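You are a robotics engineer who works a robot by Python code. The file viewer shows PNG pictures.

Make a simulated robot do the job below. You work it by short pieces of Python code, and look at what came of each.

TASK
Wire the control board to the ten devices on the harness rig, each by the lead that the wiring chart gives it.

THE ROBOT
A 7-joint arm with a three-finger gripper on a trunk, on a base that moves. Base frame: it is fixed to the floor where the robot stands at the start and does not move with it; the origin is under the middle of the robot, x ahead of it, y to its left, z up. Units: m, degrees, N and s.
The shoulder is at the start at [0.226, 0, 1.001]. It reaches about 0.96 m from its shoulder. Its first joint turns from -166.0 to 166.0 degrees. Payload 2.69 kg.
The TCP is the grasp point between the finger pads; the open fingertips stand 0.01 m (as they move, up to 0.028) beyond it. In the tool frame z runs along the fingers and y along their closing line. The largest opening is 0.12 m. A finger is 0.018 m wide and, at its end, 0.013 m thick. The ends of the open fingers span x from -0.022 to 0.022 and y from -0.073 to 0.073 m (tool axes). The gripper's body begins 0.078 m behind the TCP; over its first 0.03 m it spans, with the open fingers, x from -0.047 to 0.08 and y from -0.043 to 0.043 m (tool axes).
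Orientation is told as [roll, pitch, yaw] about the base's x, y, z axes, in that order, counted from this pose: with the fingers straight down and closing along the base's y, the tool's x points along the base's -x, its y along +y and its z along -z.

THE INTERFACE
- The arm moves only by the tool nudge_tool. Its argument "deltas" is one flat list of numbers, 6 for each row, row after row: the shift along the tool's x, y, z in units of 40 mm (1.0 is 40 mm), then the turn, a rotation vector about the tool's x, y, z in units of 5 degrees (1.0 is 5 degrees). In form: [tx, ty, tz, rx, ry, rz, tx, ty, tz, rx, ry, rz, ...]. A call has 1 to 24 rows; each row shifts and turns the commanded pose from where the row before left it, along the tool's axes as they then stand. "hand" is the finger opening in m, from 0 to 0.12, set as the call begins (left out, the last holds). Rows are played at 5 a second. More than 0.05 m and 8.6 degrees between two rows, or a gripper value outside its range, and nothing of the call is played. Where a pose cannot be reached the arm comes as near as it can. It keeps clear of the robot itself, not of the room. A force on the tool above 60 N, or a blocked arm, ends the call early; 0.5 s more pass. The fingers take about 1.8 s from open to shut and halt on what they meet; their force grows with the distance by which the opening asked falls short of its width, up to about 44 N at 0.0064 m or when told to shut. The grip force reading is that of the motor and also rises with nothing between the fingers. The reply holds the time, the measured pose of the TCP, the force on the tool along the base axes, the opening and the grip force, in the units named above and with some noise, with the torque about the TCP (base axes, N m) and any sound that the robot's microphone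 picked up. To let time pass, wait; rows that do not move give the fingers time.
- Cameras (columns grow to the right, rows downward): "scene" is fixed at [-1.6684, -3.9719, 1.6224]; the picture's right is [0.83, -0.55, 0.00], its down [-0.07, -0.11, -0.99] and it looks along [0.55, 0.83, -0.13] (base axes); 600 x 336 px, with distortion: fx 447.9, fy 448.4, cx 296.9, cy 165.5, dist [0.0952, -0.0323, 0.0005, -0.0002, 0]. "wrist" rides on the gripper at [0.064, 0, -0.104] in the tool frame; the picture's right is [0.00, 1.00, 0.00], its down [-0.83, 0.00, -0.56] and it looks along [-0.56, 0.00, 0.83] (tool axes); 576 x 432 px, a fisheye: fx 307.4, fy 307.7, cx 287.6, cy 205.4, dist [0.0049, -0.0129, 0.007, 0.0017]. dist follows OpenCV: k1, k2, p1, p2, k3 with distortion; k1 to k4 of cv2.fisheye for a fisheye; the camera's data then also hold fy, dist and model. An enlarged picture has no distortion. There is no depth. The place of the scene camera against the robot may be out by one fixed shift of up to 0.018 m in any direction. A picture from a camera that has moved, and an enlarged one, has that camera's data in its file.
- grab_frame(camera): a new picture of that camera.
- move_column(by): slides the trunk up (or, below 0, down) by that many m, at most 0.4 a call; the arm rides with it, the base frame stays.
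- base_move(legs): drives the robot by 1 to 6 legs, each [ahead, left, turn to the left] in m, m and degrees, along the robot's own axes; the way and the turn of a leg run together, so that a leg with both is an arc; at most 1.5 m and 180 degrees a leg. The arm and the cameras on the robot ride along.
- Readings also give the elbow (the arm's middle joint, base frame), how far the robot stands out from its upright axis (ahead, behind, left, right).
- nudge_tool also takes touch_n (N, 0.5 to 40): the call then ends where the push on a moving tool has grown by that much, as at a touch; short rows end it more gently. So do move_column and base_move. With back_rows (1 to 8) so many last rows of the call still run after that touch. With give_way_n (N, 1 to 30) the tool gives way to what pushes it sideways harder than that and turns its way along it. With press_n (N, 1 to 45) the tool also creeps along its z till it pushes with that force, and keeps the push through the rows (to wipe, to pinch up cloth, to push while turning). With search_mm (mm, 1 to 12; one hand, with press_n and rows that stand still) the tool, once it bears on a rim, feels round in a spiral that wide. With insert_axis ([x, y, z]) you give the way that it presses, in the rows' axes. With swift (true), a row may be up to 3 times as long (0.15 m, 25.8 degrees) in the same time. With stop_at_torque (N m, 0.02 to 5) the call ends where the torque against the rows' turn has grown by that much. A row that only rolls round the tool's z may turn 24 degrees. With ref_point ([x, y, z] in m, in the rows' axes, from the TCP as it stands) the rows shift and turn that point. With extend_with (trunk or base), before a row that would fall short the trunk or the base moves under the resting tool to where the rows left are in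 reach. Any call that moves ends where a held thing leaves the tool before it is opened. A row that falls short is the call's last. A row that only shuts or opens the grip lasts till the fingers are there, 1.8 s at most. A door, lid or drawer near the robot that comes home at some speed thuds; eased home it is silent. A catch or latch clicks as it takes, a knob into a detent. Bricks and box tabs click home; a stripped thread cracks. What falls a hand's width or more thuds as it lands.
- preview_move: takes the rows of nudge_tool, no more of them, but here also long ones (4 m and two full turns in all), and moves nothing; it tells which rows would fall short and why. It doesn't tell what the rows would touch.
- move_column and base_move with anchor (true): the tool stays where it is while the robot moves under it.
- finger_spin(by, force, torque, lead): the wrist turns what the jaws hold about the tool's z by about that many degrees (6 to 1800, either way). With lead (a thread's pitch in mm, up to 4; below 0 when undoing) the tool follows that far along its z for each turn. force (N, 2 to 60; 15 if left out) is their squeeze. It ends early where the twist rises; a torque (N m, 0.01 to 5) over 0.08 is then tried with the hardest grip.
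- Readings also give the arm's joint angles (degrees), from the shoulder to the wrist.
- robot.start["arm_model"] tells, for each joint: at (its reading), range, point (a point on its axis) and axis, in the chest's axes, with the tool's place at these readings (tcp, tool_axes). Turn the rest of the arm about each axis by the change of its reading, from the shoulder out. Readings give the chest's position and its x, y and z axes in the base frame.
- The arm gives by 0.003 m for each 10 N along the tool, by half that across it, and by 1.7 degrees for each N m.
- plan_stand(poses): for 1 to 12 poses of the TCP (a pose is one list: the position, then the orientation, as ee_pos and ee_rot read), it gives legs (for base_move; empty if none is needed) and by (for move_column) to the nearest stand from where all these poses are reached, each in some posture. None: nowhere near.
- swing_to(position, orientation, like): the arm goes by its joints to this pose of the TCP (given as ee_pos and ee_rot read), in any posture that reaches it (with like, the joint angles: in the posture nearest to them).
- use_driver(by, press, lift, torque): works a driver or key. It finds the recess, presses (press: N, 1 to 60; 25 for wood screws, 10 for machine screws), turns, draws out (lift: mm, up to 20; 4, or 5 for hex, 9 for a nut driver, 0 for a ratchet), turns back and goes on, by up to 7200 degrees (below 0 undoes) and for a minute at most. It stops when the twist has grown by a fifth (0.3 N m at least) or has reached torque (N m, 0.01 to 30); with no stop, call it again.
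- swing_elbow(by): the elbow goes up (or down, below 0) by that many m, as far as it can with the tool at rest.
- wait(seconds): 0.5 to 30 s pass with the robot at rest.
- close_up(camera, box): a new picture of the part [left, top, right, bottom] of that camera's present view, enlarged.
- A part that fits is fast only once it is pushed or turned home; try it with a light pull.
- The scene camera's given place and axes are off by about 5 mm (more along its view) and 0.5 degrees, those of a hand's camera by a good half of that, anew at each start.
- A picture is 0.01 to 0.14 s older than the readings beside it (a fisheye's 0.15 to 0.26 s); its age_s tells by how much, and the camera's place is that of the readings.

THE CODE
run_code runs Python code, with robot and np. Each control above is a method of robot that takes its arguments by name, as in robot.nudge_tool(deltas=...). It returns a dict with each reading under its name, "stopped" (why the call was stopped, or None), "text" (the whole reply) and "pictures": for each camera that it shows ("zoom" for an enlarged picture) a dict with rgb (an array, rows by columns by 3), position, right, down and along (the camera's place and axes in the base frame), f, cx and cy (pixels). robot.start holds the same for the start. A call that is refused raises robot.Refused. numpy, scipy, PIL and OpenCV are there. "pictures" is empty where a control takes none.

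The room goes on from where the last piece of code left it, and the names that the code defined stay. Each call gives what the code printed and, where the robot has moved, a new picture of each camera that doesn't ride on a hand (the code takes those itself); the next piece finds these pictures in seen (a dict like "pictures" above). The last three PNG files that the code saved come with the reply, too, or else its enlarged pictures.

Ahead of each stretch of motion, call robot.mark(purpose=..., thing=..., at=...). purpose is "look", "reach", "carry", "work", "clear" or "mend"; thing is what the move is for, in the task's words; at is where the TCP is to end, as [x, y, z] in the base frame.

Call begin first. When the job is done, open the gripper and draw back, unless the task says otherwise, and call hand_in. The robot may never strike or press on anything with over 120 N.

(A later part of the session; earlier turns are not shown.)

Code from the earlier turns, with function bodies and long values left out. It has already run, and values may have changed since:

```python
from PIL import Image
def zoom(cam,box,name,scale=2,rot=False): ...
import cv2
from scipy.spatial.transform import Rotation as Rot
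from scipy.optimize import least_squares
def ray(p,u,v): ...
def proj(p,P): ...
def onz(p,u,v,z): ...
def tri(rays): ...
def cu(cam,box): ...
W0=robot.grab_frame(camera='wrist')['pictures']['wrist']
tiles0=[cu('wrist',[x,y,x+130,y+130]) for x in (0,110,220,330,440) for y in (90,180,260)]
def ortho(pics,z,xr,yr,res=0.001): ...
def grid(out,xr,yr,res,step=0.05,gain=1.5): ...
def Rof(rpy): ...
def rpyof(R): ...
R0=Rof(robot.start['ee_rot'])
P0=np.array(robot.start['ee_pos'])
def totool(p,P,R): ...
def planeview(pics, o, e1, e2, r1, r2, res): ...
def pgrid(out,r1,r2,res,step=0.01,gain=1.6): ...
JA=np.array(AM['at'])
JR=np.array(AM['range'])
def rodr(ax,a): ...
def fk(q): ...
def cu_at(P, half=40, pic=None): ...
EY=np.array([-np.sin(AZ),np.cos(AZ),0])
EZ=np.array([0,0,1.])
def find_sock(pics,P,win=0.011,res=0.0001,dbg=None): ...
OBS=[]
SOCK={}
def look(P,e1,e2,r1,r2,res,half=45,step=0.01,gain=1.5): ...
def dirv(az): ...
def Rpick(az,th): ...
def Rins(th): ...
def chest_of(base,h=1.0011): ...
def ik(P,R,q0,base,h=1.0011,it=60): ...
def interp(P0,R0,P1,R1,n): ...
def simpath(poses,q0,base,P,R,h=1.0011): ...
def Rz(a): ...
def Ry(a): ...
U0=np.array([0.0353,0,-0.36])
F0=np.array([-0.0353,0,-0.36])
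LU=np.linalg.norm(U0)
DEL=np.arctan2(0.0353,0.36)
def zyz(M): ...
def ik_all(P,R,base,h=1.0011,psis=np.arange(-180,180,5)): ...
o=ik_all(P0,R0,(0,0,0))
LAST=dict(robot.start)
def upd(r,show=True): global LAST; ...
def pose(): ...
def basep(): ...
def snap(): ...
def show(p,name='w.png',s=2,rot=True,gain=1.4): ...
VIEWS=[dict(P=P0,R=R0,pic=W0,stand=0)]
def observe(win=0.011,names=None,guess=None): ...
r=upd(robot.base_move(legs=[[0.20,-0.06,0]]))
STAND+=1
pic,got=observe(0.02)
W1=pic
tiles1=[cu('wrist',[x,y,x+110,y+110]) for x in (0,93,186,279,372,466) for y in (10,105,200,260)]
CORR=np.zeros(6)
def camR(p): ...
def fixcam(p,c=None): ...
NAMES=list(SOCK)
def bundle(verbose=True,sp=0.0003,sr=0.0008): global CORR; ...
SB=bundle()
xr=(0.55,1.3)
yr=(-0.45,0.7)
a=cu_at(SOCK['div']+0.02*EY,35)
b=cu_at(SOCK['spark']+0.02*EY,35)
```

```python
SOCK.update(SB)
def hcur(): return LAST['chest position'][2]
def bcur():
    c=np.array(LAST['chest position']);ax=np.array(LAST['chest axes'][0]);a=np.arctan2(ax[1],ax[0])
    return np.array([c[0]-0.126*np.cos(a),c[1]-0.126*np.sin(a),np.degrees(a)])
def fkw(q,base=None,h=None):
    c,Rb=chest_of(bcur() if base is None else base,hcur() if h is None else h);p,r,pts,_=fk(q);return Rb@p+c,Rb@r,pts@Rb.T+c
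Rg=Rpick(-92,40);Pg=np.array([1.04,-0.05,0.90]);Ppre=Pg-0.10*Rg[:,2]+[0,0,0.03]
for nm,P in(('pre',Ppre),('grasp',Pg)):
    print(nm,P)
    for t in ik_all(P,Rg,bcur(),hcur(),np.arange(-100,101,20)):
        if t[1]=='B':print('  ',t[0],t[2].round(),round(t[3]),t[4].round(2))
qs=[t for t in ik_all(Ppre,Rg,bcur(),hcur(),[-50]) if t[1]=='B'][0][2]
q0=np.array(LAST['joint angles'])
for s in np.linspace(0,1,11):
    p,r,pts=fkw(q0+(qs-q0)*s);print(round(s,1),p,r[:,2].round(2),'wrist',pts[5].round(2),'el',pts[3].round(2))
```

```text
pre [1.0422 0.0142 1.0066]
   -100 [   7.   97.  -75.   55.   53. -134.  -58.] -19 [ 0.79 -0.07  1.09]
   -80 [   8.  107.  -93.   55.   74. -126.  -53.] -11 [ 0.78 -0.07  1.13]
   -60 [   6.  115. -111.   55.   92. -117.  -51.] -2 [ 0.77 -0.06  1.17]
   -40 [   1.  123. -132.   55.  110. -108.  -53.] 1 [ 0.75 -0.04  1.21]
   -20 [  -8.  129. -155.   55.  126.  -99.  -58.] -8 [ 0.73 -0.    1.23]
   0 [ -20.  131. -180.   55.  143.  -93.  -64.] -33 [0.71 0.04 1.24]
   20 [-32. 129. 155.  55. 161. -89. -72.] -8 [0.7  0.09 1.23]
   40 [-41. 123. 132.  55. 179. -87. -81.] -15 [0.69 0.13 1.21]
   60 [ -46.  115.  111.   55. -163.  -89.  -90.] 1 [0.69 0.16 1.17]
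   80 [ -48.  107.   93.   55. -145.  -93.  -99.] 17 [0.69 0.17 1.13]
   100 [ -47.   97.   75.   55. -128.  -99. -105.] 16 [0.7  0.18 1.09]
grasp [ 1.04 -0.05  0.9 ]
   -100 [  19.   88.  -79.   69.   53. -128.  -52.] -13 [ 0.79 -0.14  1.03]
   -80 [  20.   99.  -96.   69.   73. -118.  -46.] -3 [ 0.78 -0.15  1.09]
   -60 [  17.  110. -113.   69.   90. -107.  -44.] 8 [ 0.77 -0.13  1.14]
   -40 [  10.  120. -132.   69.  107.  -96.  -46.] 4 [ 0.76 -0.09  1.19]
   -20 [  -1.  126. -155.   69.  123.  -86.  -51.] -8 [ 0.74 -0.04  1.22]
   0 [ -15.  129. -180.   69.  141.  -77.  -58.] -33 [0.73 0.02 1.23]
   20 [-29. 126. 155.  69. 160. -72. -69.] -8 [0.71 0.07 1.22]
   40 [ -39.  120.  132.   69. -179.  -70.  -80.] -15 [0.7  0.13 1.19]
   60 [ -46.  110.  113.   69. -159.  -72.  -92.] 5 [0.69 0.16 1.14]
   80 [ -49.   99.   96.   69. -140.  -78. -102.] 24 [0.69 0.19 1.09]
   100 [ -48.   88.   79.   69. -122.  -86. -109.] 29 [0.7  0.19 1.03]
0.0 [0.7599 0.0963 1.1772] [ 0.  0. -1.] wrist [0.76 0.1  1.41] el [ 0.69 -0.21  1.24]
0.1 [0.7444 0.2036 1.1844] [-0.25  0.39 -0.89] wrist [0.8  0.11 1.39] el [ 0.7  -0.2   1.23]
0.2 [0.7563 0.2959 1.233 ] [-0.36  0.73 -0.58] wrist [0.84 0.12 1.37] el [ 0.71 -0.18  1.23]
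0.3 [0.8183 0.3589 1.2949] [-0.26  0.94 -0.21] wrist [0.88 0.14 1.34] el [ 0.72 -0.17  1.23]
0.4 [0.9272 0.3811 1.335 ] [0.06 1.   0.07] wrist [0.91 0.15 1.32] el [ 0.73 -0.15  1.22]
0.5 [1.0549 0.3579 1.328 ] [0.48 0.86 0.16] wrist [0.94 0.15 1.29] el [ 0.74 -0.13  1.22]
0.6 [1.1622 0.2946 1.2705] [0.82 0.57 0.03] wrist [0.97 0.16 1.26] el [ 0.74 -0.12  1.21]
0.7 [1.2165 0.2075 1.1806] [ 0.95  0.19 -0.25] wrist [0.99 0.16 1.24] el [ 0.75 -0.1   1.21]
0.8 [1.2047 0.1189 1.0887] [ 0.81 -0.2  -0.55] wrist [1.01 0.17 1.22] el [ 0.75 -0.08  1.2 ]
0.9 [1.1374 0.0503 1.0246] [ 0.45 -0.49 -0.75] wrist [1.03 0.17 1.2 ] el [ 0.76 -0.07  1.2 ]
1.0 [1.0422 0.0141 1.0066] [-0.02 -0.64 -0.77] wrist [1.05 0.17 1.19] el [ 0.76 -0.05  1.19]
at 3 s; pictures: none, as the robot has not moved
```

```python
for W,az,th in [((0.88,0.2,1.24),-100,30),((0.86,0.18,1.24),-120,25)]:
    Rm=Rpick(az,th);Pm=np.array(W)+0.2354*Rm[:,2]
    print(Pm)
    for t in ik_all(Pm,Rm,bcur(),hcur(),np.arange(-110,-39,10)):
        if t[1]=='B':print('  ',t[0],t[2].round(),round(t[3]),t[4].round(2))
```

```text
[0.8596 0.0841 1.0361]
   -110 [  12.   92.  -61.   90.   93. -149.    0.] -34 [ 0.79 -0.1   1.06]
   -100 [  15.   99.  -67.   90.   99. -142.   -1.] -27 [ 0.78 -0.12  1.1 ]
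   -90 [  17.  105.  -74.   90.  104. -135.   -3.] -20 [ 0.77 -0.13  1.14]
   -80 [  19.  112.  -80.   90.  110. -129.   -6.] -14 [ 0.76 -0.13  1.17]
   -70 [  20.  119.  -87.   90.  115. -122.   -9.] -7 [ 0.74 -0.13  1.21]
   -60 [  20.  126.  -94.   90.  120. -116.  -13.] -2 [ 0.72 -0.12  1.24]
   -50 [  18.  133. -102.   90.  125. -110.  -17.] -9 [ 0.7  -0.11  1.27]
   -40 [  15.  140. -111.   90.  131. -104.  -22.] -16 [ 0.67 -0.09  1.3 ]
[0.8103 0.0938 1.0267]
   -110 [  15.   92.  -60.   97.  111. -142.   34.] -27 [ 0.79 -0.12  1.06]
   -100 [  19.   98.  -66.   97.  115. -135.   29.] -20 [ 0.78 -0.14  1.1 ]
   -90 [  21.  105.  -72.   97.  118. -128.   25.] -13 [ 0.77 -0.15  1.14]
   -80 [  23.  112.  -78.   97.  122. -122.   20.] -7 [ 0.75 -0.16  1.17]
   -70 [  25.  120.  -84.   97.  127. -116.   16.] -1 [ 0.73 -0.16  1.21]
   -60 [  25.  127.  -91.   97.  131. -110.   10.] -3 [ 0.71 -0.15  1.25]
   -50 [  24.  135.  -98.   97.  136. -105.    5.] -11 [ 0.69 -0.13  1.28]
   -40 [  22.  142. -106.   97.  142. -100.   -1.] -18 [ 0.66 -0.11  1.31]
at 3 s; pictures: none, as the robot has not moved
```

```python
def jpath(qs,n=21):
    q0=np.array(LAST['joint angles']);T=[fkw(q0+(qs-q0)*s) for s in np.linspace(0,1,n)]
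    p=np.array([t[0] for t in T]);d=p[-1]-p[0];d/=np.linalg.norm(d)
    return p,np.linalg.norm(np.cross(p-p[0],d),axis=1).max()
for W,az,th in [((0.92,0.15,1.21),-70,30),((0.92,0.12,1.21),-80,25),((0.95,0.12,1.22),-80,30),((0.9,0.12,1.22),-60,35)]:
    Rm=Rpick(az,th);Pm=np.array(W)+0.2354*Rm[:,2]
    t=max([t for t in ik_all(Pm,Rm,bcur(),hcur(),np.arange(-110,-20,5)) if t[1]=='B'],key=lambda t:t[3])
    p,dev=jpath(t[2])
    print(Pm,t[0],t[2].round(),round(t[3]),t[4].round(2),'max x',p[:,0].max().round(3),'dev',dev.round(3))
```

```text
[0.9603 0.0394 1.0061] -70 [  25.  117.  -90.   90.   95. -111.  -49.] 4 [ 0.74 -0.16  1.19] max x 1.097 dev 0.368
[0.9373 0.022  0.9967] -70 [  30.  117.  -89.   93.  102. -109.  -40.] 6 [ 0.73 -0.19  1.2 ] max x 1.091 dev 0.359
[0.9704 0.0041 1.0161] -65 [  26.  121.  -95.   85.  100. -110.  -46.] 3 [ 0.73 -0.17  1.21] max x 1.123 dev 0.375
[0.9675 0.0031 1.0272] -70 [  31.  118.  -87.   96.   89. -109.  -60.] 6 [ 0.72 -0.19  1.2 ] max x 1.088 dev 0.354
at 3 s; pictures: none, as the robot has not moved
```

```python
Rm=Rpick(-80,28);Pm=np.array((0.93,0.12,1.215))+0.2354*Rm[:,2]
t=max([t for t in ik_all(Pm,Rm,bcur(),hcur(),np.arange(-110,-20,5)) if t[1]=='B'],key=lambda t:t[3]);qs=t[2]
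print(Pm,qs,t[3])
q0=np.array(LAST['joint angles']);qm=q0+(qs-q0)*0.58
p,rr,_=fkw(qm);print(qm,p)
robot.mark(purpose='reach',thing='brown lead',at=Pm.tolist())
r=upd(robot.swing_to(position=p.tolist(),orientation=rpyof(rr).tolist(),like=qm.tolist()))
if np.abs(np.array(r['joint angles'])-qm).max()<25:
    r=upd(robot.swing_to(position=Pm.tolist(),orientation=rpyof(Rm).tolist(),like=qs.tolist()))
    pic,got=observe(0.014)
    for k in got: print(k,(got[k]-SOCK[k])*1e3)
    show(pic);SB=bundle()
    print({k:v for k,v in totool(pic,*pose()).items() if k in('position','right','along')})
```

```text
[0.9492 0.0112 1.0072] [  28.6565  117.5154  -89.6473   89.9936   99.1922 -111.8814  -42.0393] 3.118648684617071
[ 31.9928 119.3569 -74.5074  93.3143  36.9095 -16.5072 -65.7108] [1.0116 0.3026 1.3453]
Traceback (most recent call last):
  File "code17", line 8, in <module>
    r=upd(robot.swing_to(position=p.tolist(),orientation=rpyof(rr).tolist(),like=qm.tolist()))
          ~~~~~~~~~~~~~~^^^^^^^^^^^^^^^^^^^^^^^^^^^^^^^^^^^^^^^^^^^^^^^^^^^^^^^^^^^^^^^^^^^^^
Refused: it found no way there; nothing moved
at 3 s; pictures: scene
```

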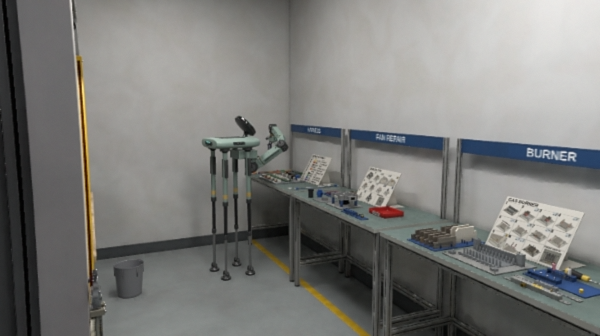

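```python
pp,dev=jpath(qm);print(dev,pp[::4],rpyof(rr))
def rows_of(poses,P=None,R=None):
    if P is None: P,R=pose()
    out=[]
    for p,r in poses:
        out+=list(R.T@(np.array(p)-P)/0.04)+list(np.degrees(Rot.from_matrix(R.T@r).as_rotvec())/5);P,R=np.array(p),r
    return [float(x) for x in out]
poses=[fkw(q0+(qs-q0)*s)[:2] for s in np.linspace(0,1,25)[1:]]
print(robot.preview_move(deltas=rows_of(poses))['text'])
Pc,Rc=pose()
print(robot.preview_move(deltas=rows_of(interp(Pc,Rc,Pm,Rm,12)))['text'])
```

```text
0.19803761243899312 [[0.7599 0.0963 1.1772]
 [0.7235 0.2068 1.1914]
 [0.717  0.2936 1.2595]
 [0.7732 0.3415 1.3402]
 [0.8861 0.3437 1.3801]
 [1.0116 0.3026 1.3453]] [-107.0495   55.4053  127.9264]
every row is in reach
would fall short: row 7, 8, 9, 10, 11, 12 (row 7: joint 2, 6, 7 at its end (1 is at the shoulder); short by 0.004 m and 2.0 degrees; another posture of the arm reaches the last pose; with extend_with the robot looks for a place from which the rows are in reach)
at 3 s; pictures: scene
```

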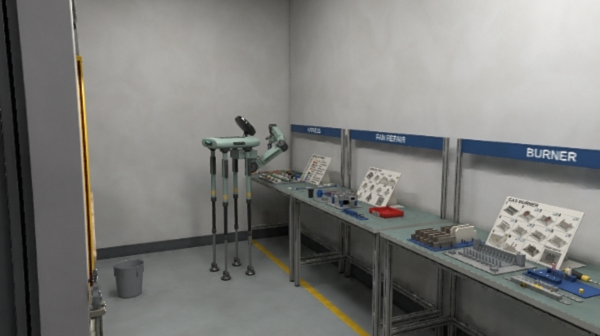

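```python
def resample(poses,P,R,dl=0.045,da=8.0,ease=True):
    Ps=np.array([P]+[p for p,_ in poses]);Rs=Rot.from_matrix([R]+[r for _,r in poses])
    seg=np.maximum(np.linalg.norm(np.diff(Ps,axis=0),axis=1)/dl,np.degrees((Rs[:-1].inv()*Rs[1:]).magnitude())/da)+1e-9
    s=np.r_[0,np.cumsum(seg)];L=s[-1]
    if ease and L>1.5:
        n=int(np.ceil(L+1));w=np.ones(n);w[0]=w[-1]=0.5
    else: n=max(1,int(np.ceil(L)));w=np.ones(n)
    t=np.minimum(np.cumsum(w)/w.sum()*L,L)
    from scipy.spatial.transform import Slerp
    sl=Slerp(s,Rs)
    return [(np.array([np.interp(x,s,Ps[:,i]) for i in range(3)]),sl(x).as_matrix()) for x in t]
def go(poses,hand=None,dl=0.045,da=8.0,check=True,ease=True,show_=True,**kw):
    P,R=pose();ps=resample(poses,P,R,dl,da,ease)
    if check:
        k=max(1,int(np.ceil(len(ps)/24)));sub=ps[k-1::k] if len(ps)%k==0 else ps[k-1::k]+[ps[-1]]
        tx=robot.preview_move(deltas=rows_of(sub[-24:] if len(sub)>24 else sub))['text']
        if not tx.startswith('every row'): raise RuntimeError(tx)
    nc=int(np.ceil(len(ps)/24));per=int(np.ceil(len(ps)/nc))
    for i in range(0,len(ps),per):
        a=dict(kw)
        if hand is not None and i==0:a['hand']=float(hand)
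        r=upd(robot.nudge_tool(deltas=rows_of(ps[i:i+per],P,R),**a),show_)
        P,R=ps[min(i+per,len(ps))-1]
        if r['stopped']: break
    return r
poses=[fkw(q0+(qs-q0)*s)[:2] for s in np.linspace(0,1,61)[1:]]
ps=resample(poses,*pose());print(len(ps))
r=go(poses[:40],hand=0.034)
```

```text
40
t=6.3 pos [0.7863, 0.3455, 1.3483] rot [89.7, 68.7, 10.9] F [0.5, -0.1, -0.2] M [0.0, 0.02, 0.02] gap 0.034 gf 0.1 | q [23, 104, -53, 95, -40, 39, -46] el [0.76, -0.17, 1.13] h 1.0297 | stop: None
    ["joints allow a turn about the tool's z of: [250.0, -140.0]"]
t=9.7 pos [1.078, 0.2543, 1.2725] rot [-85.3, 39.3, 126.3] F [-0.1, 0.6, -0.6] M [0.0, 0.0, -0.02] gap 0.034 gf 0.1 | q [30, 116, -75, 93, 49, -39, -64] el [0.73, -0.19, 1.2] h 1.0316 | stop: None
    ["joints allow a turn about the tool's z of: [360.0, -110.0]"]
at 10 s; pictures: scene
```

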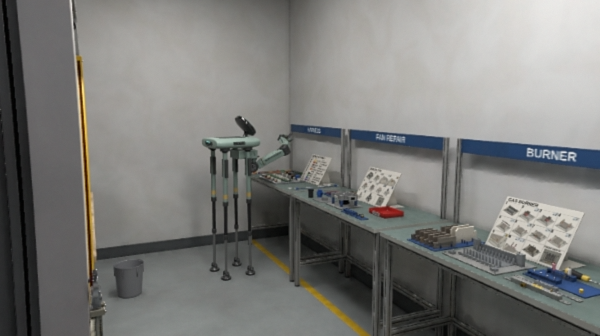

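```python
pic,got=observe(0.014);print(list(got))
r=go(poses[40:])
pic,got=observe(0.014)
for k in got: print(k,(got[k]-SOCK[k])*1e3)
show(pic);SB=bundle()
print({k:v for k,v in totool(pic,*pose()).items() if k in('position','right','along')})
```

```text
[]
t=13.1 pos [0.9477, 0.0074, 1.0063] rot [-0.1, 27.8, 100.0] F [-0.4, 0.0, 0.1] M [-0.01, 0.0, 0.01] gap 0.034 gf 0.0 | q [29, 114, -86, 91, 96, -115, -42] el [0.74, -0.19, 1.18] h 1.0299 | stop: None
    ["joints allow a turn about the tool's z of: [210.0, -130.0]"]
X5 [-3.4179  1.7226  0.    ]
X6 [-3.808   1.6254  0.    ]
X7 [-4.1153  1.2644  0.    ]
pump [-1.8551  1.2341  0.    ]
gas [-2.4237  1.1169  0.    ]
spark [-3.3173  0.0965  0.    ]
flow [-2.7172  2.1668  0.    ]
return [-3.5871  2.2557  0.    ]
X8 [-4.35    1.1412  0.    ]
X9 [-4.6131  0.662   0.    ]
X10 [-5.0991  0.3546  0.    ]
corr mm [ 1.2193 -1.873  -0.3457] deg [-0.178   0.0805  0.1668] sd [0.9572 1.2675 2.872 ] [0.0546 0.0731 0.1119] z [0.9018 0.0001] 0.0030511828537403353 rms mm 0.07195879200076626
view dev mm/deg [[0.46, 0.13, -0.14, 0.14, 0.0, -0.05], [-1.59, -0.08, 0.85, 0.01, 0.01, 0.01], [-0.0, -0.0, -0.0, 0.0, -0.0, 0.0], [0.04, -0.05, -0.19, 0.02, -0.04, 0.14]]
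pitch 0.04211545248352098
{'position': array([ 0.0645, -0.0007, -0.1026]), 'right': array([ 0.0041,  1.    , -0.0033]), 'along': array([-0.555 ,  0.0049,  0.8318])}
at 13 s; pictures: scene, w.png
```

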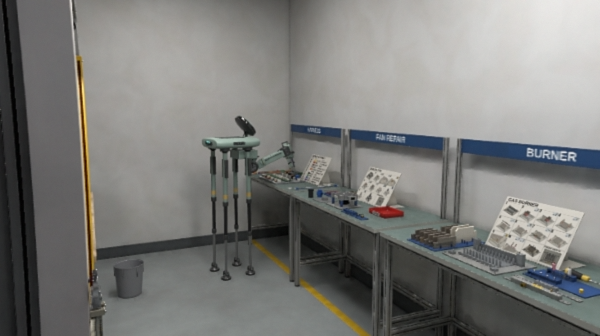

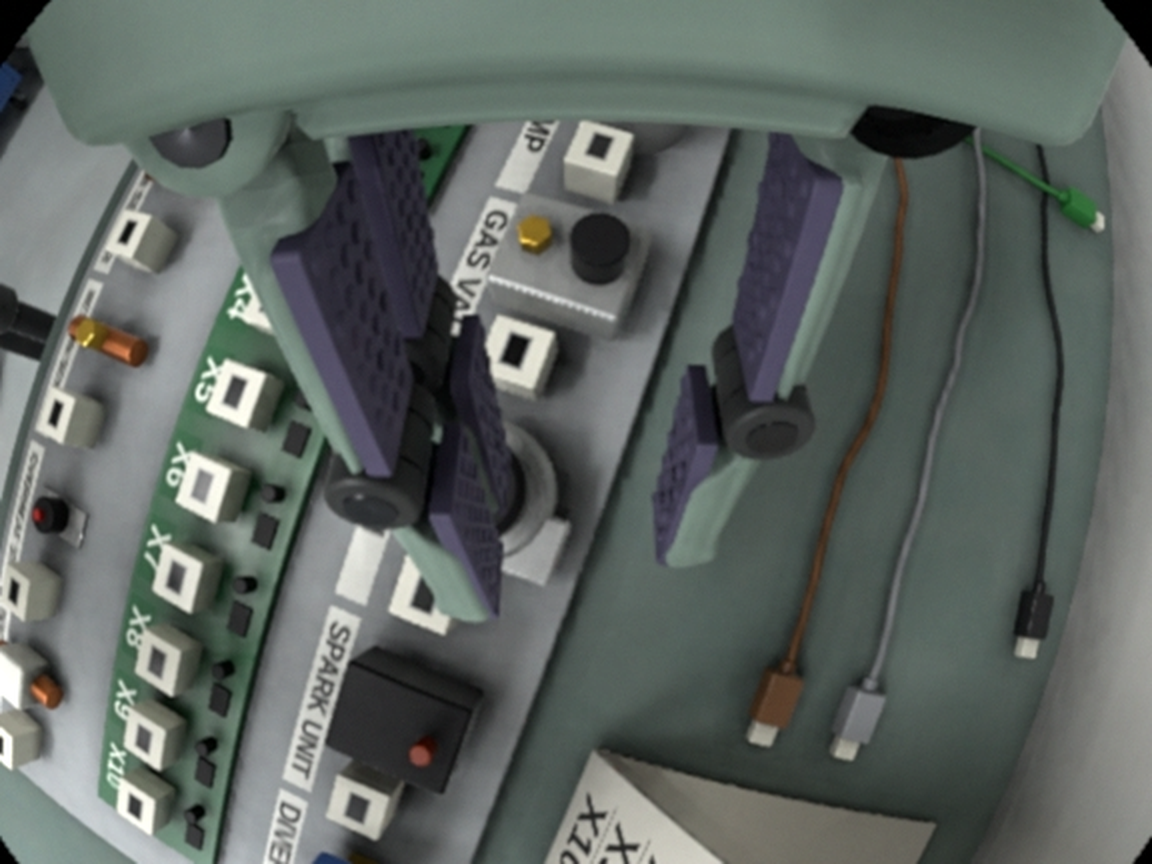

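```python
r=upd(robot.wait(seconds=0.5))
pic2,got2=observe(0.012)
print(np.array(pic2['position'])-pic['position'],[((got2[k]-got[k])*1e3).round(2).tolist() for k in list(got2)[:4] if k in got])
SB=bundle();SOCK.update(SB)
from scipy.ndimage import map_coordinates,gaussian_filter1d
DIM=dict(L=0.0225,W=0.015,H=0.013,N=0.009,w=0.011,h=0.007,rb=0.001,rn=0.0007)
def boxes(D):
    return [(np.array([-D['L']/2,0,0]),np.array([D['L'],D['W'],D['H']])/2,D['rb']),(np.array([D['N']/2-0.001,0,0]),np.array([D['N']+0.002,D['w'],D['h']])/2,D['rn'])]
def hitbox(o,X,c,hs,eps=3e-4):
    d=X-o;ln=np.linalg.norm(d,axis=1);d=d/ln[:,None];d=np.where(np.abs(d)<1e-9,1e-9,d)
    t1=(c-hs-o)/d;t2=(c+hs-o)/d;tn=np.minimum(t1,t2).max(1);tf=np.maximum(t1,t2).min(1)
    return (tn<tf)&(tn<ln-eps)&(tf>0)
def sil_params(o,D,step=0.001):
    # silhouette samples: (box, axis, sign j, sign k, t)
    out=[]
    for bi,(c,hs,rr) in enumerate(boxes(D)):
        hi=hs-rr
        for ax in range(3):
            j,k=[(1,2),(0,2),(0,1)][ax]
            for sj in(-1,1):
                for sk in(-1,1):
                    fj=sj*(o[j]-c[j])>hs[j];fk_=sk*(o[k]-c[k])>hs[k]
                    if fj!=fk_:
                        n=max(3,int(2*hi[ax]/step))
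                        for t in np.linspace(-0.85,0.85,n): out.append((bi,ax,j,k,sj,sk,t))
    return np.array(out)
def sil_points(o,D,S):
    B=boxes(D);bi=S[:,0].astype(int);ax,j,k=S[:,1:4].astype(int).T;n=np.arange(len(S))
    c=np.array([b[0] for b in B])[bi];hs=np.array([b[1] for b in B])[bi];rr=np.array([b[2] for b in B])[bi]
    u=np.zeros((len(S),3));u[n,j]=S[:,4];u[n,k]=S[:,5];sg=u.copy();u[n,ax]=S[:,6]
    X=c+u*(hs-rr[:,None]);e=np.eye(3)[ax];N=np.cross(e,X-o);N/=np.linalg.norm(N,axis=1)[:,None];N*=np.sign((N*sg).sum(1))[:,None]
    return X+N*rr[:,None],N
def plug_edges(p,T,D,rng,occ=()):
    Pp,Rp=T;o=Rp.T@(p['position']-Pp);S=sil_params(o,D);X,N=sil_points(o,D,S);B=boxes(D)
    vis=np.ones(len(S),bool)
    vis&=~((S[:,0]==1)&(hitbox(o,X,B[0][0],B[0][1]+2e-4)|(X[:,0]<0.0006)))
    far=o+(X-o)*1.3
    vis&=~((S[:,0]==0)&hitbox(o,X,B[1][0],B[1][1]+5e-4))
    vis&=~((S[:,0]==0)&hitbox(o,far,np.array([-D['L']-0.008,0,0]),np.array([0.008,0.003,0.003]))&hitbox(o,X,np.array([-D['L']-0.008,0,0]),np.array([0.008,0.003,0.003])))
    Xw=X@Rp.T+Pp
    for (Po,Ro,c,hs) in occ: vis&=~hitbox(Ro.T@(p['position']-Po),(Xw-Po)@Ro,np.array(c),np.array(hs))
    S,X,N,Xw=S[vis],X[vis],N[vis],Xw[vis]
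    uv=proj(p,Xw);nn=proj(p,Xw+N@Rp.T*1e-4)-uv;sc=np.linalg.norm(nn,axis=1)/1e-4;nn/=np.linalg.norm(nn,axis=1)[:,None]
    if 'lin' not in p: p['lin']=cv2.GaussianBlur(p['rgb'].astype(np.float32),(0,0),1.0)
    ts=np.linspace(-rng,rng,61);pts=uv[:,None]+nn[:,None]*(ts[None,:,None]*sc[:,None,None])
    tg=np.c_[-nn[:,1],nn[:,0]];prof=0
    for w in(-2,0,2):
        q=pts+w*tg[:,None]
        prof=prof+np.stack([map_coordinates(p['lin'][...,c],[q[...,1],q[...,0]],order=1,mode='nearest') for c in range(3)],-1)/3
    g=np.gradient(prof,axis=1)/(ts[1]-ts[0])/1000
    gm=g.mean(2);g=np.sqrt(0.5*gm**2+2*((g-gm[...,None])**2).sum(2))
    gw=g*np.exp(-0.5*(ts/(0.8*rng))**2);i=np.clip(gw.argmax(1),1,59);n=np.arange(len(S))
    a,b,c=g[n,i-1],g[n,i],g[n,i+1];off=np.clip(0.5*(a-c)/np.minimum(a-2*b+c,-1e-6),-1,1)
    t=ts[i]+off*(ts[1]-ts[0]);h_,w_=p['rgb'].shape[:2]
    ok=(b>4)&(i>1)&(i<59)&(uv[:,0]>3)&(uv[:,0]<w_-4)&(uv[:,1]>3)&(uv[:,1]<h_-4)
    return S[ok],(uv+nn*(t*sc)[:,None])[ok],nn[ok],sc[ok],np.clip(b/20,0.3,1)[ok]
def fit_plug(pics,T,prior,rngs=(0.003,0.002,0.0012,0.0008,0.0006),dims=(),occ=(),D=None,T0=None,shift=False):
    # prior: sd of [a,b,c shift, rot a,b,c] about T0 in the plug's axes
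    D=dict(D or DIM);T0=T0 or T;prior=np.array(prior,float)
    x=np.r_[T0[1].T@(T[0]-T0[0]),Rot.from_matrix(T0[1].T@T[1]).as_rotvec(),[D[k] for k in dims],np.zeros(3*len(pics) if shift else 0)]
    def un(x):
        d=dict(D);d.update(dict(zip(dims,x[6:])));return (T0[0]+T0[1]@x[:3],T0[1]@Rot.from_rotvec(x[3:6]).as_matrix()),d,(x[6+len(dims):].reshape(-1,3) if shift else np.zeros((len(pics),3)))
    for rng in rngs:
        Tc,d,sh=un(x);E=[plug_edges(p,(Tc[0]+s,Tc[1]),d,rng,occ) for p,s in zip(pics,sh)]
        def res(x,raw=False):
            (Pp,Rp),d,sh=un(x);out=[]
            for p,s,(S,m,nn,sc,w) in zip(pics,sh,E):
                if len(S)==0: continue
                X,_=sil_points(Rp.T@(p['position']-Pp-s),d,S);e=((proj(p,X@Rp.T+Pp+s)-m)*nn).sum(1)/sc
                out.append(e if raw else np.arcsinh(e/(0.12*rng))*0.12*rng/2e-4*w)
            if raw: return np.concatenate(out)
            return np.concatenate(out+[x[:6]/prior,sh.ravel()/0.0003])
        s=least_squares(res,x,x_scale=np.r_[[1e-3]*3,[0.05]*3,[1e-3]*(len(x)-6)]);x=s.x
    e=res(x,True);T,d,sh=un(x)
    return T,d,dict(n=len(e),med=round(float(np.median(np.abs(e))*1e3),3),inl=round(float((np.abs(e)<2.5e-4).mean()),2),sh=sh)
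def draw_plug(p,T,D=None,size=480,gain=1.6,half=0.028):
    D=D or DIM;Pp,Rp=T;o=Rp.T@(p['position']-Pp);S=sil_params(o,D,0.0012);X,N=sil_points(o,D,S)
    c=proj(p,Pp-0.007*Rp[:,0])[0];s=np.linalg.norm(proj(p,Pp+0.001*np.array(p['right']))[0]-proj(p,Pp)[0])*1000*half;k=size/2/s
    im=cv2.warpAffine(np.clip(p['rgb']*gain,0,255).astype(np.uint8),np.array([[-k,0,size/2+k*c[0]],[0,-k,size/2+k*c[1]]]),(size,size),flags=cv2.INTER_CUBIC)
    for u,v in (size/2-k*(proj(p,X@Rp.T+Pp)-c)): cv2.circle(im,(int(u*16),int(v*16)),20,(255,0,255),-1,cv2.LINE_AA,4)
    return im
def Rplug(az): a=dirv(az);return np.stack([a,np.cross(EZ,a),EZ],1)
def best_tile(tiles,P):
    def sc(p):
        u,v=proj(p,P)[0];return min(u,v,p['rgb'].shape[1]-u,p['rgb'].shape[0]-v)
    return fixcam(max(tiles,key=sc))
Pb=np.array([1.041,-0.075,0.872])
z3=fixcam(cu_at(Pb,45));pics=[z3,best_tile(tiles1,Pb),best_tile(tiles0,Pb)]
Image.fromarray(np.hstack([draw_plug(p,(Pb,Rplug(-92))) for p in pics])).save('z0.png')
```

```text
t=13.6 pos [0.9482, 0.0075, 1.0068] rot [0.0, 27.7, 100.0] F [0.5, 0.0, -0.6] M [-0.03, 0.03, -0.04] gap 0.034 gf 0.1 | q [29, 114, -86, 91, 96, -115, -42] el [0.74, -0.19, 1.18] h 1.0299 | stop: None
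    ['mean force: [0.27, 0.1, -0.02]']
[0.0005 0.     0.0005] [[1.17, -0.7, 0.0], [1.42, -0.75, 0.0], [1.62, -0.81, 0.0], [0.49, 0.25, 0.0]]
corr mm [ 0.9479 -1.4875 -0.2725] deg [-0.1949  0.1626  0.1291] sd [0.9071 1.2068 2.8401] [0.0482 0.0644 0.104 ] z [0.9021 0.0001] 0.002982209364638479 rms mm 0.0695732295244101
view dev mm/deg [[0.43, 0.04, -0.12, 0.09, 0.02, -0.03], [-1.53, 0.01, 0.98, -0.01, 0.02, 0.04], [0.0, 0.0, 0.0, 0.0, -0.0, -0.0], [0.47, 0.0, 0.05, 0.02, -0.11, 0.2], [-0.28, -0.05, -0.36, 0.03, 0.03, -0.08]]
pitch 0.042112421344627254
at 14 s; pictures: scene, z0.png
```

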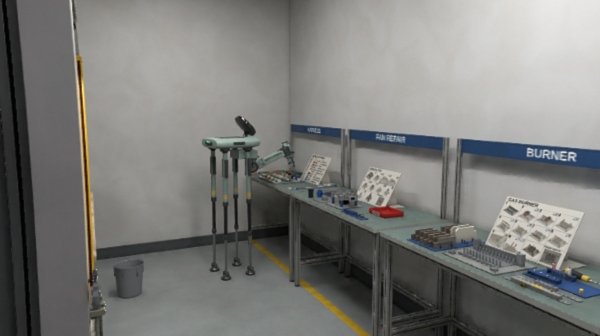

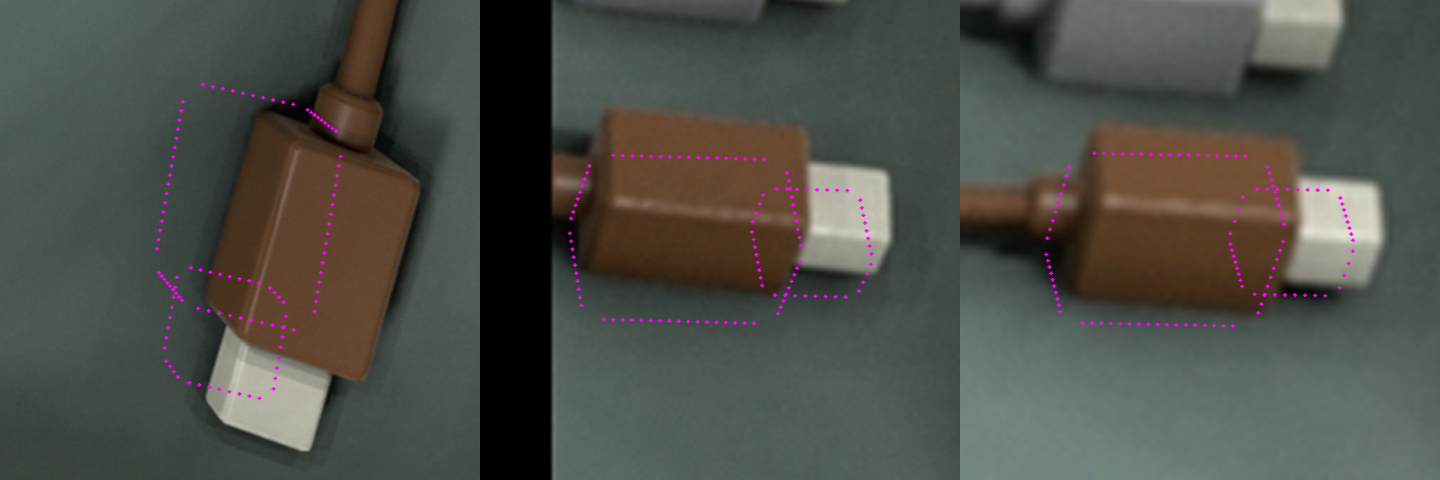

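```python
SB=bundle(sp=0.0005,sr=0.0017);SOCK.update(SB)
z3=fixcam(cu_at(Pb,45));pics=[z3,best_tile(tiles1,Pb),best_tile(tiles0,Pb)]
T=(Pb+[0.007,-0.003,-0.001],Rplug(-92))
T,d,info=fit_plug(pics,T,[0.01,0.01,0.01,0.01,0.01,0.2],rngs=(0.004,0.003,0.002,0.0012),shift=True)
T,d,info=fit_plug(pics,T,[0.01,0.01,0.01,0.01,0.01,0.2],rngs=(0.0015,0.001,0.0008,0.0006),dims=('L','W','H','N','w','h'),shift=True)
print(T,{k:round(float(v)*1e3,2) for k,v in d.items()},info)
Image.fromarray(np.hstack([draw_plug(p,(T[0]+s,T[1]),d) for p,s in zip(pics,info['sh'])])).save('z0.png')
# fingers at this opening
Pc,Rc=pose();zt=[totool(fixcam(cu('wrist',b)),Pc,Rc) for b in([230,100,400,270],[170,120,300,250])]
r1=(-0.035,0.035);r2=(-0.04,0.04)
a=pgrid(planeview(zt,[0,0.017,0],[1,0,0],[0,0,1],r1,r2,0.00015),r1,r2,0.00015)
b=pgrid(planeview(zt,[0,-0.017,0],[1,0,0],[0,0,1],r1,r2,0.00015),r1,r2,0.00015)
c=pgrid(planeview(zt,[0.022,0,0],[0,1,0],[0,0,1],(0,0.04),r2,0.00015),(0,0.04),r2,0.00015)
e=pgrid(planeview(zt,[0.009,0,0],[0,1,0],[0,0,1],(-0.04,0),r2,0.00015),(-0.04,0),r2,0.00015)
Image.fromarray(np.hstack([a,b,e,c])).save('z1.png')
```

```text
corr mm [ 0.9098 -1.3999 -0.2625] deg [-0.1944  0.1647  0.1113] sd [1.083  1.3059 2.8417] [0.0684 0.0877 0.1514] z [0.9022 0.0001] 0.0030313539087109547 rms mm 0.06631444493954827
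view dev mm/deg [[0.64, 0.04, -0.16, 0.1, 0.03, -0.03], [-1.43, 0.05, 0.87, 0.01, 0.03, 0.04], [0.0, -0.0, 0.0, 0.0, 0.0, 0.0], [0.41, 0.02, 0.05, 0.04, -0.13, 0.19], [-0.27, -0.1, -0.44, 0.05, 0.03, -0.09]]
pitch 0.04208983354782879
(array([ 1.0484, -0.0793,  0.869 ]), array([[-0.1554,  0.9878,  0.0108],
       [-0.9879, -0.1554, -0.0008],
       [ 0.0008, -0.0108,  0.9999]])) {'L': 23.83, 'W': 15.75, 'H': 13.26, 'N': 10.12, 'w': 10.76, 'h': 7.1, 'rb': 1.0, 'rn': 0.7} {'n': 328, 'med': 0.027, 'inl': 1.0, 'sh': array([[ 0.0001,  0.0002,  0.0001],
       [ 0.    ,  0.0004, -0.0002],
       [-0.0001, -0.0005,  0.0001]])}
at 14 s; pictures: z0.png, z1.png
```

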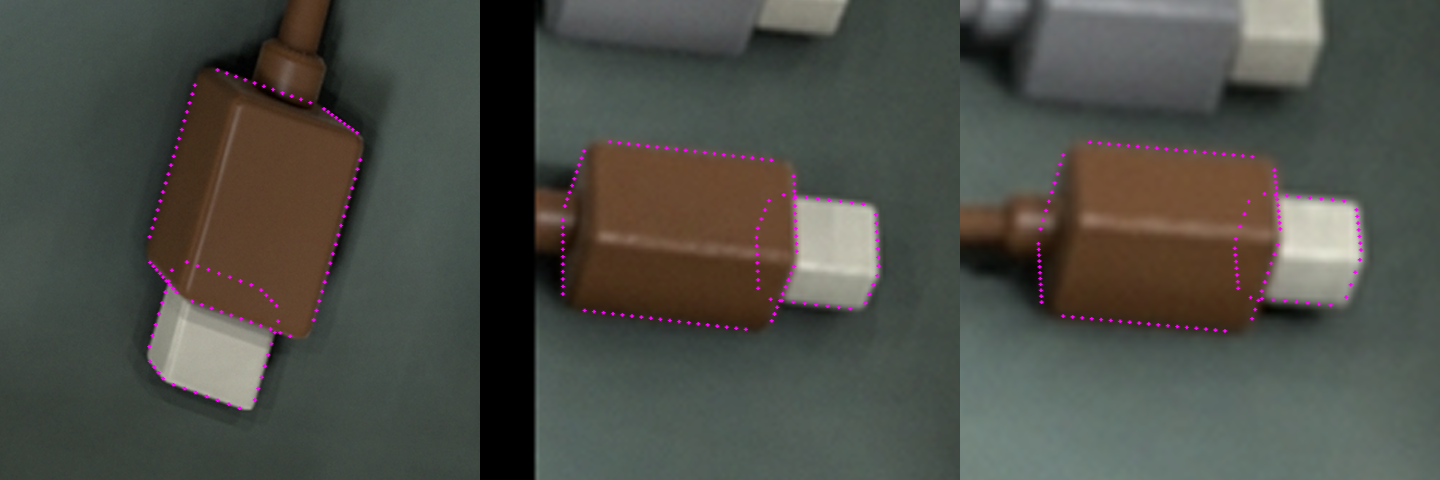

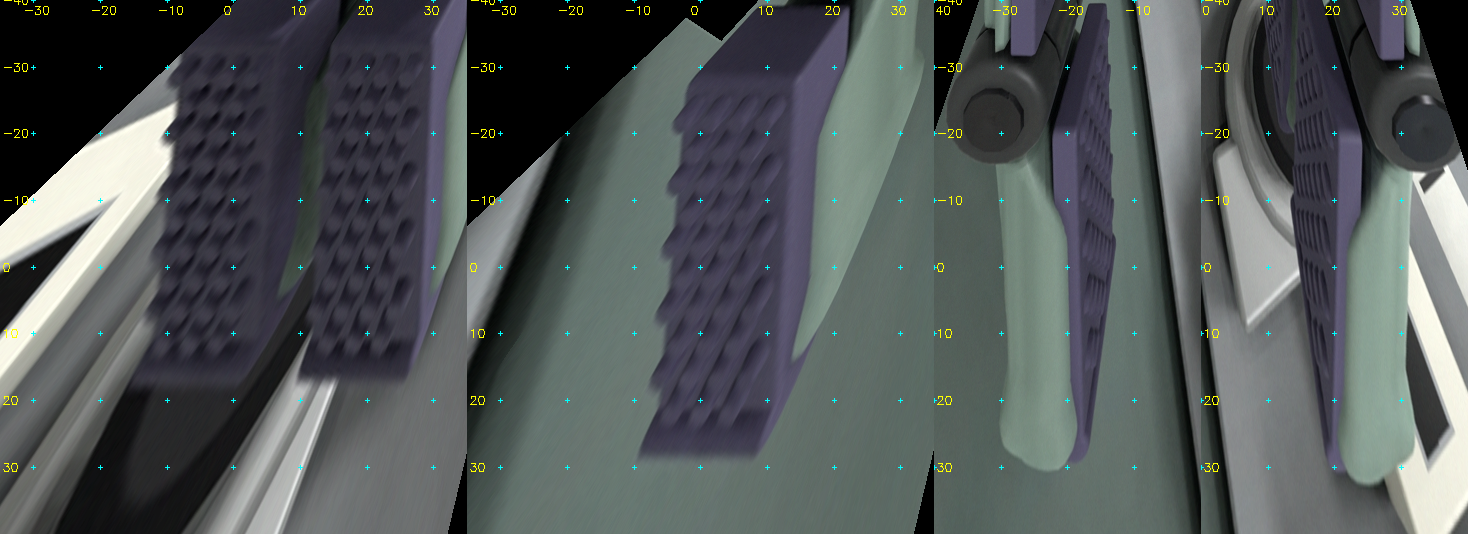

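```python
DIM.update(L=0.0239,W=0.0158,H=0.0131,N=0.0101,w=0.0108,h=0.0071)
TH=38.;A0=-0.028;TIP=0.028
def azof(T): return np.degrees(np.arctan2(T[1][1,0],T[1][0,0]))
def grasp_pose(T,th=None,a0=None,H=None):
    R=Rpick(azof(T),th or TH);a=dirv(azof(T))
    corner=T[0]+(a0 or A0)*a-(H or DIM['H'])/2*EZ
    return corner+0.022*R[:,0]-TIP*R[:,2],R
def finger_occ():
    P,R=pose();g=LAST['finger_gap']/2
    return [(P,R,(0,g+0.008,-0.005),(0.023,0.0085,0.035)),(P,R,(0,-g-0.008,-0.005),(0.010,0.0085,0.035))]
Pg,Rg=grasp_pose(T);print(Pg,azof(T))
robot.mark(purpose='reach',thing='brown lead, first plug',at=Pg.tolist())
Pc,Rc=pose()
r=go([(Pg+[-0.015,0.02,0.06],Rot.from_rotvec(0.8*Rot.from_matrix(Rg@Rc.T).as_rotvec()).as_matrix()@Rc),(Pg+[0,0,0.022],Rg)],hand=0.028,dl=0.03,da=5)
r=upd(robot.wait(seconds=0.5),False)
pic,got=observe(0.012);print(list(got));SB=bundle(sp=0.0005,sr=0.0017);SOCK.update(SB)
z=fixcam(cu_at(T[0]-0.007*T[1][:,0],60))
T2,d,info=fit_plug([z],T,[0.01,0.01,0.003,0.01,0.01,0.2],occ=finger_occ())
print(T2[0],azof(T2),info)
Image.fromarray(draw_plug(z,T2,size=600)).save('z0.png');show(pic)
```

```text
[ 1.0528 -0.0517  0.8981] -98.93913259975346
t=15.4 pos [1.0528, -0.054, 0.9222] rot [0.0, 38.3, 81.0] F [0.2, 0.8, -0.3] M [-0.02, 0.0, 0.01] gap 0.0279 gf 0.1 | q [14, 108, -109, 58, 89, -112, -45] el [0.77, -0.11, 1.13] h 1.0298 | stop: None
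    ["joints allow a turn about the tool's z of: [210.0, -120.0]"]
['gas', 'fan', 'spark']
corr mm [ 0.2059 -2.2102  3.2486] deg [-0.1828  0.1674  0.0549] sd [0.9232 1.2338 3.111 ] [0.063  0.0856 0.1496] z [0.8993 0.0001] 0.003109691531661171 rms mm 0.06411500867123321
view dev mm/deg [[0.89, -0.05, -0.22, 0.13, 0.02, -0.03], [-1.43, 0.19, 0.77, 0.04, 0.03, 0.05], [-0.0, -0.0, -0.0, 0.0, -0.0, 0.0], [0.55, 0.17, 0.38, 0.05, -0.12, 0.19], [-0.14, 0.05, -0.1, 0.07, 0.04, -0.1], [-0.22, -0.44, -0.82, -0.04, -0.03, 0.03]]
pitch 0.0420202071871754
[ 1.0491 -0.078   0.8672] -98.85432183125586 {'n': 108, 'med': 0.067, 'inl': 1.0, 'sh': array([[0., 0., 0.]])}
at 16 s; pictures: scene, z0.png, w.png
```

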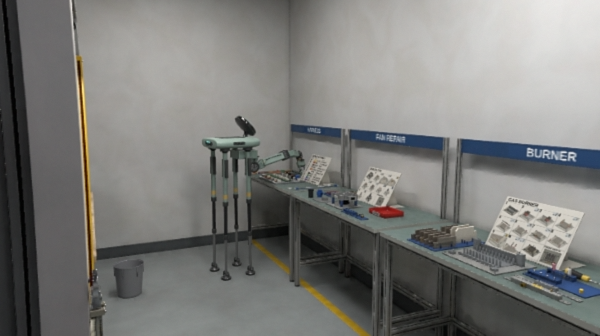

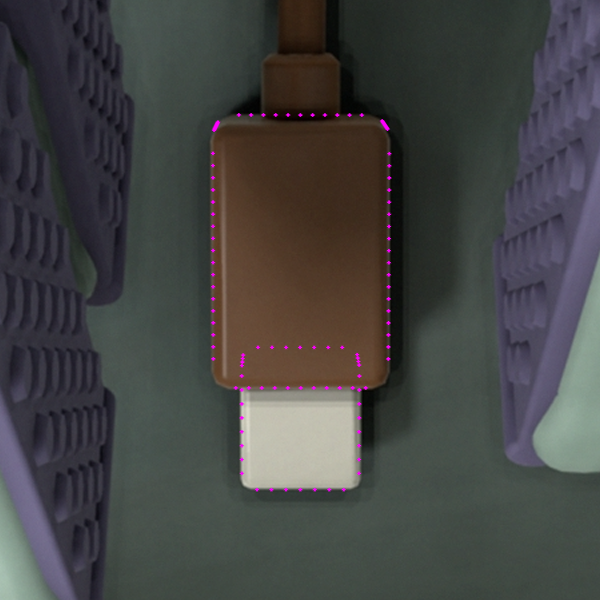

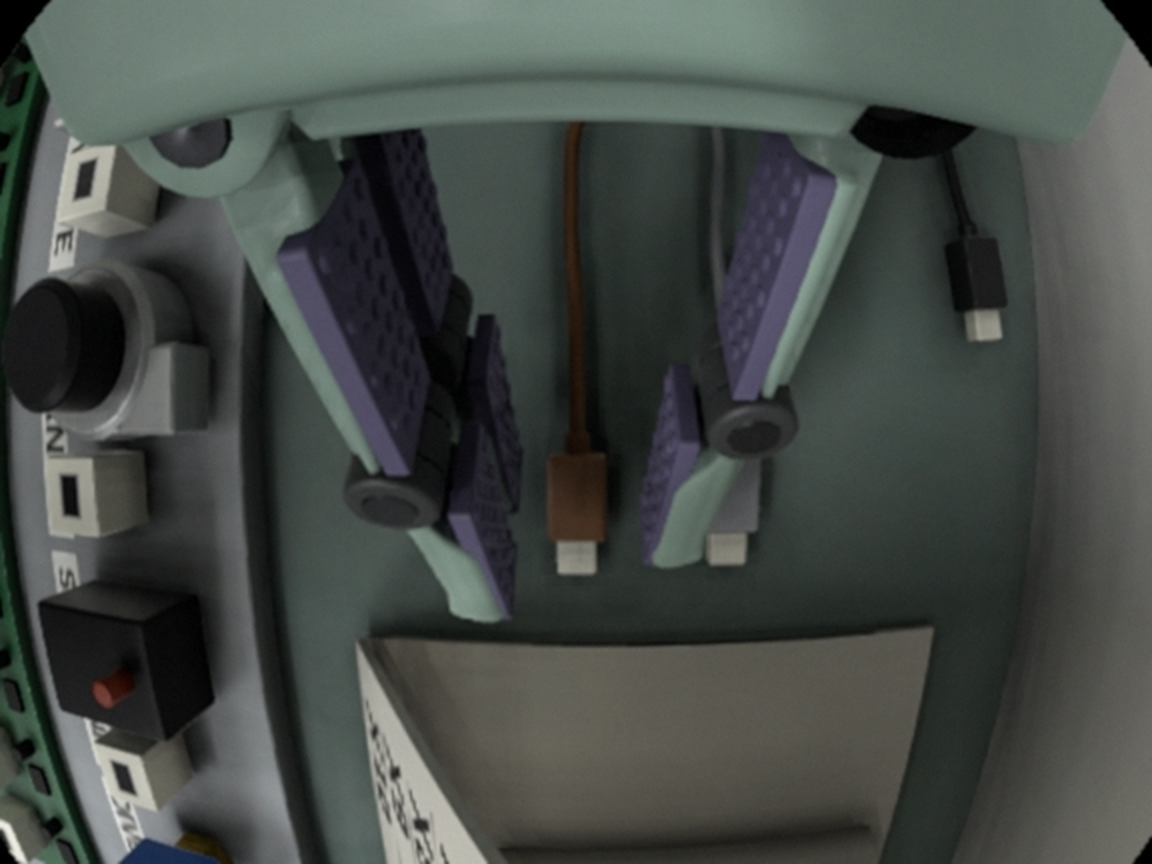

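```python
DIM.update(L=0.024,W=0.016,H=0.013,N=0.010,w=0.0108,h=0.007)
ZT=0.860
T2,d,info=fit_plug([z],T2,[0.01,0.01,0.003,0.01,0.01,0.2],occ=finger_occ());print(T2[0],azof(T2),info)
Pg,Rg=grasp_pose(T2);print(Pg)
Pc,Rc=pose()
ps=interp(Pc,Rc,Pg+[0,0,0.004],Rg,4)+interp(Pg+[0,0,0.004],Rg,Pg-[0,0,0.004],Rg,10)
r=upd(robot.nudge_tool(deltas=rows_of(ps),touch_n=2.5))
r=upd(robot.wait(seconds=0.5))
z=fixcam(cu_at(T2[0]-0.007*T2[1][:,0],65))
T3,d,info=fit_plug([z],T2,[0.01,0.01,0.003,0.01,0.01,0.2],occ=finger_occ());print(T3[0],azof(T3),info)
def intool(T): P,R=pose();return R.T@(T[0]-P),R.T@T[1]
print(intool(T3))
Image.fromarray(draw_plug(z,T3,size=700,half=0.032)).save('z0.png')
```

```text
[ 1.0491 -0.0782  0.8666] -98.88853596103355 {'n': 112, 'med': 0.049, 'inl': 0.99, 'sh': array([[0., 0., 0.]])}
[ 1.0534 -0.0506  0.8957]
t=18.8 pos [1.0549, -0.0491, 0.8956] rot [-0.2, 38.1, 81.0] F [-0.6, 1.4, 1.1] M [-0.01, 0.0, -0.03] gap 0.0279 gf 0.0 | q [14, 106, -110, 59, 88, -111, -44] el [0.78, -0.11, 1.12] h 1.0298 | stop: stopped in row 11: the force on the tool changed by as much as was asked; the commanded pose now lies on the row's line, as far along as the tool got
    ["joints allow a turn about the tool's z of: [210.0, -120.0]", "stopped in row 11: the force on the tool changed by as much as was asked; the commanded pose now lies on the row's line, as far along as the tool got"]
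t=19.3 pos [1.0534, -0.0503, 0.8972] rot [-0.2, 38.1, 81.0] F [0.7, -0.1, -0.2] M [0.0, 0.0, 0.0] gap 0.0279 gf 0.1 | q [14, 106, -110, 59, 88, -111, -44] el [0.78, -0.11, 1.12] h 1.0298 | stop: None
    ['mean force: [-0.32, -0.06, 0.68]']
[ 1.0484 -0.0794  0.8658] -98.76021128519247 {'n': 113, 'med': 0.056, 'inl': 0.98, 'sh': array([[0., 0., 0.]])}
(array([0.0039, 0.0005, 0.0429]), array([[ 0.7889, -0.0084,  0.6144],
       [-0.002 , -0.9999, -0.0111],
       [ 0.6145,  0.0075, -0.7889]]))
at 19 s; pictures: scene, z0.png
```

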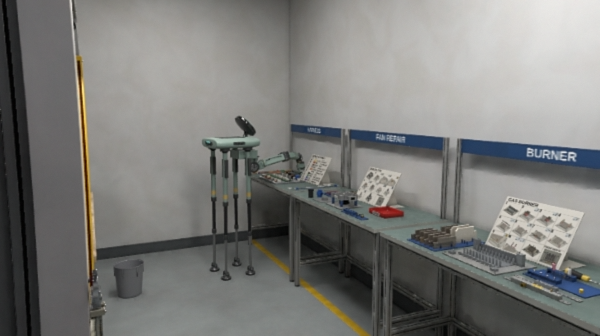

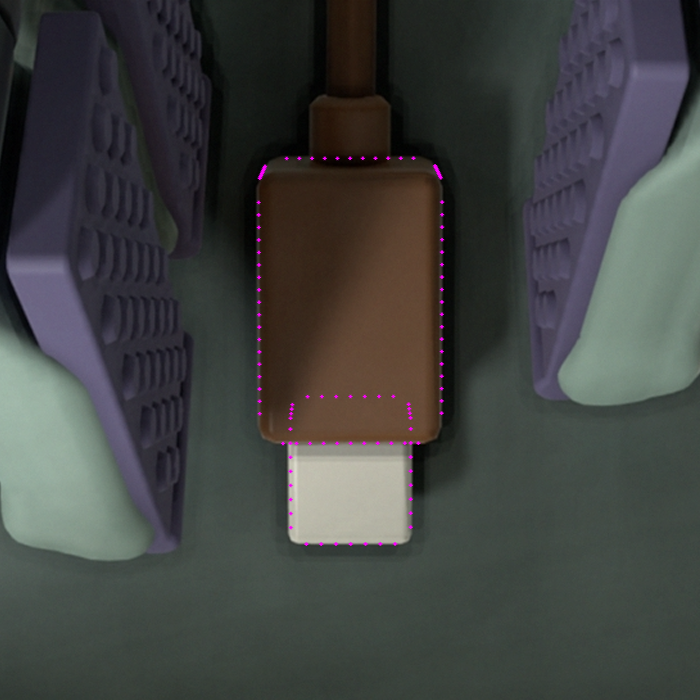

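```python
r=upd(robot.nudge_tool(deltas=[0]*6*3,hand=0.0))
r=upd(robot.wait(seconds=0.5))
z=fixcam(cu_at(T2[0]-0.007*T2[1][:,0],65))
T4,d,info=fit_plug([z],T3,[0.003,0.003,0.002,0.05,0.05,0.2],occ=finger_occ());print(T4[0],azof(T4),info)
print(intool(T4))
Image.fromarray(draw_plug(z,T4,size=700,half=0.032)).save('z0.png')
```

```text
t=20.6 pos [1.0535, -0.0503, 0.8973] rot [0.1, 38.0, 81.2] F [0.0, -0.1, 0.3] M [-0.01, -0.02, 0.0] gap 0.0161 gf 43.6 | q [14, 106, -109, 59, 88, -111, -44] el [0.78, -0.11, 1.12] h 1.0298 | stop: None
    ['mean force: [0.27, -0.33, 0.14]', "joints allow a turn about the tool's z of: [210.0, -120.0]"]
t=21.1 pos [1.0535, -0.0503, 0.8973] rot [0.1, 38.0, 81.2] F [0.2, -0.5, -0.2] M [0.01, 0.02, -0.02] gap 0.0161 gf 43.9 | q [14, 106, -109, 59, 88, -111, -44] el [0.78, -0.11, 1.12] h 1.0298 | stop: None
    ['mean force: [-0.17, -0.35, 0.02]']
[ 1.0508 -0.0788  0.8668] -99.0711307611207 {'n': 80, 'med': 0.022, 'inl': 0.96, 'sh': array([[0., 0., 0.]])}
(array([ 0.0037, -0.0018,  0.0416]), array([[ 0.7875,  0.0039,  0.6163],
       [ 0.0037, -1.    ,  0.0016],
       [ 0.6163,  0.001 , -0.7875]]))
at 21 s; pictures: scene, z0.png
```

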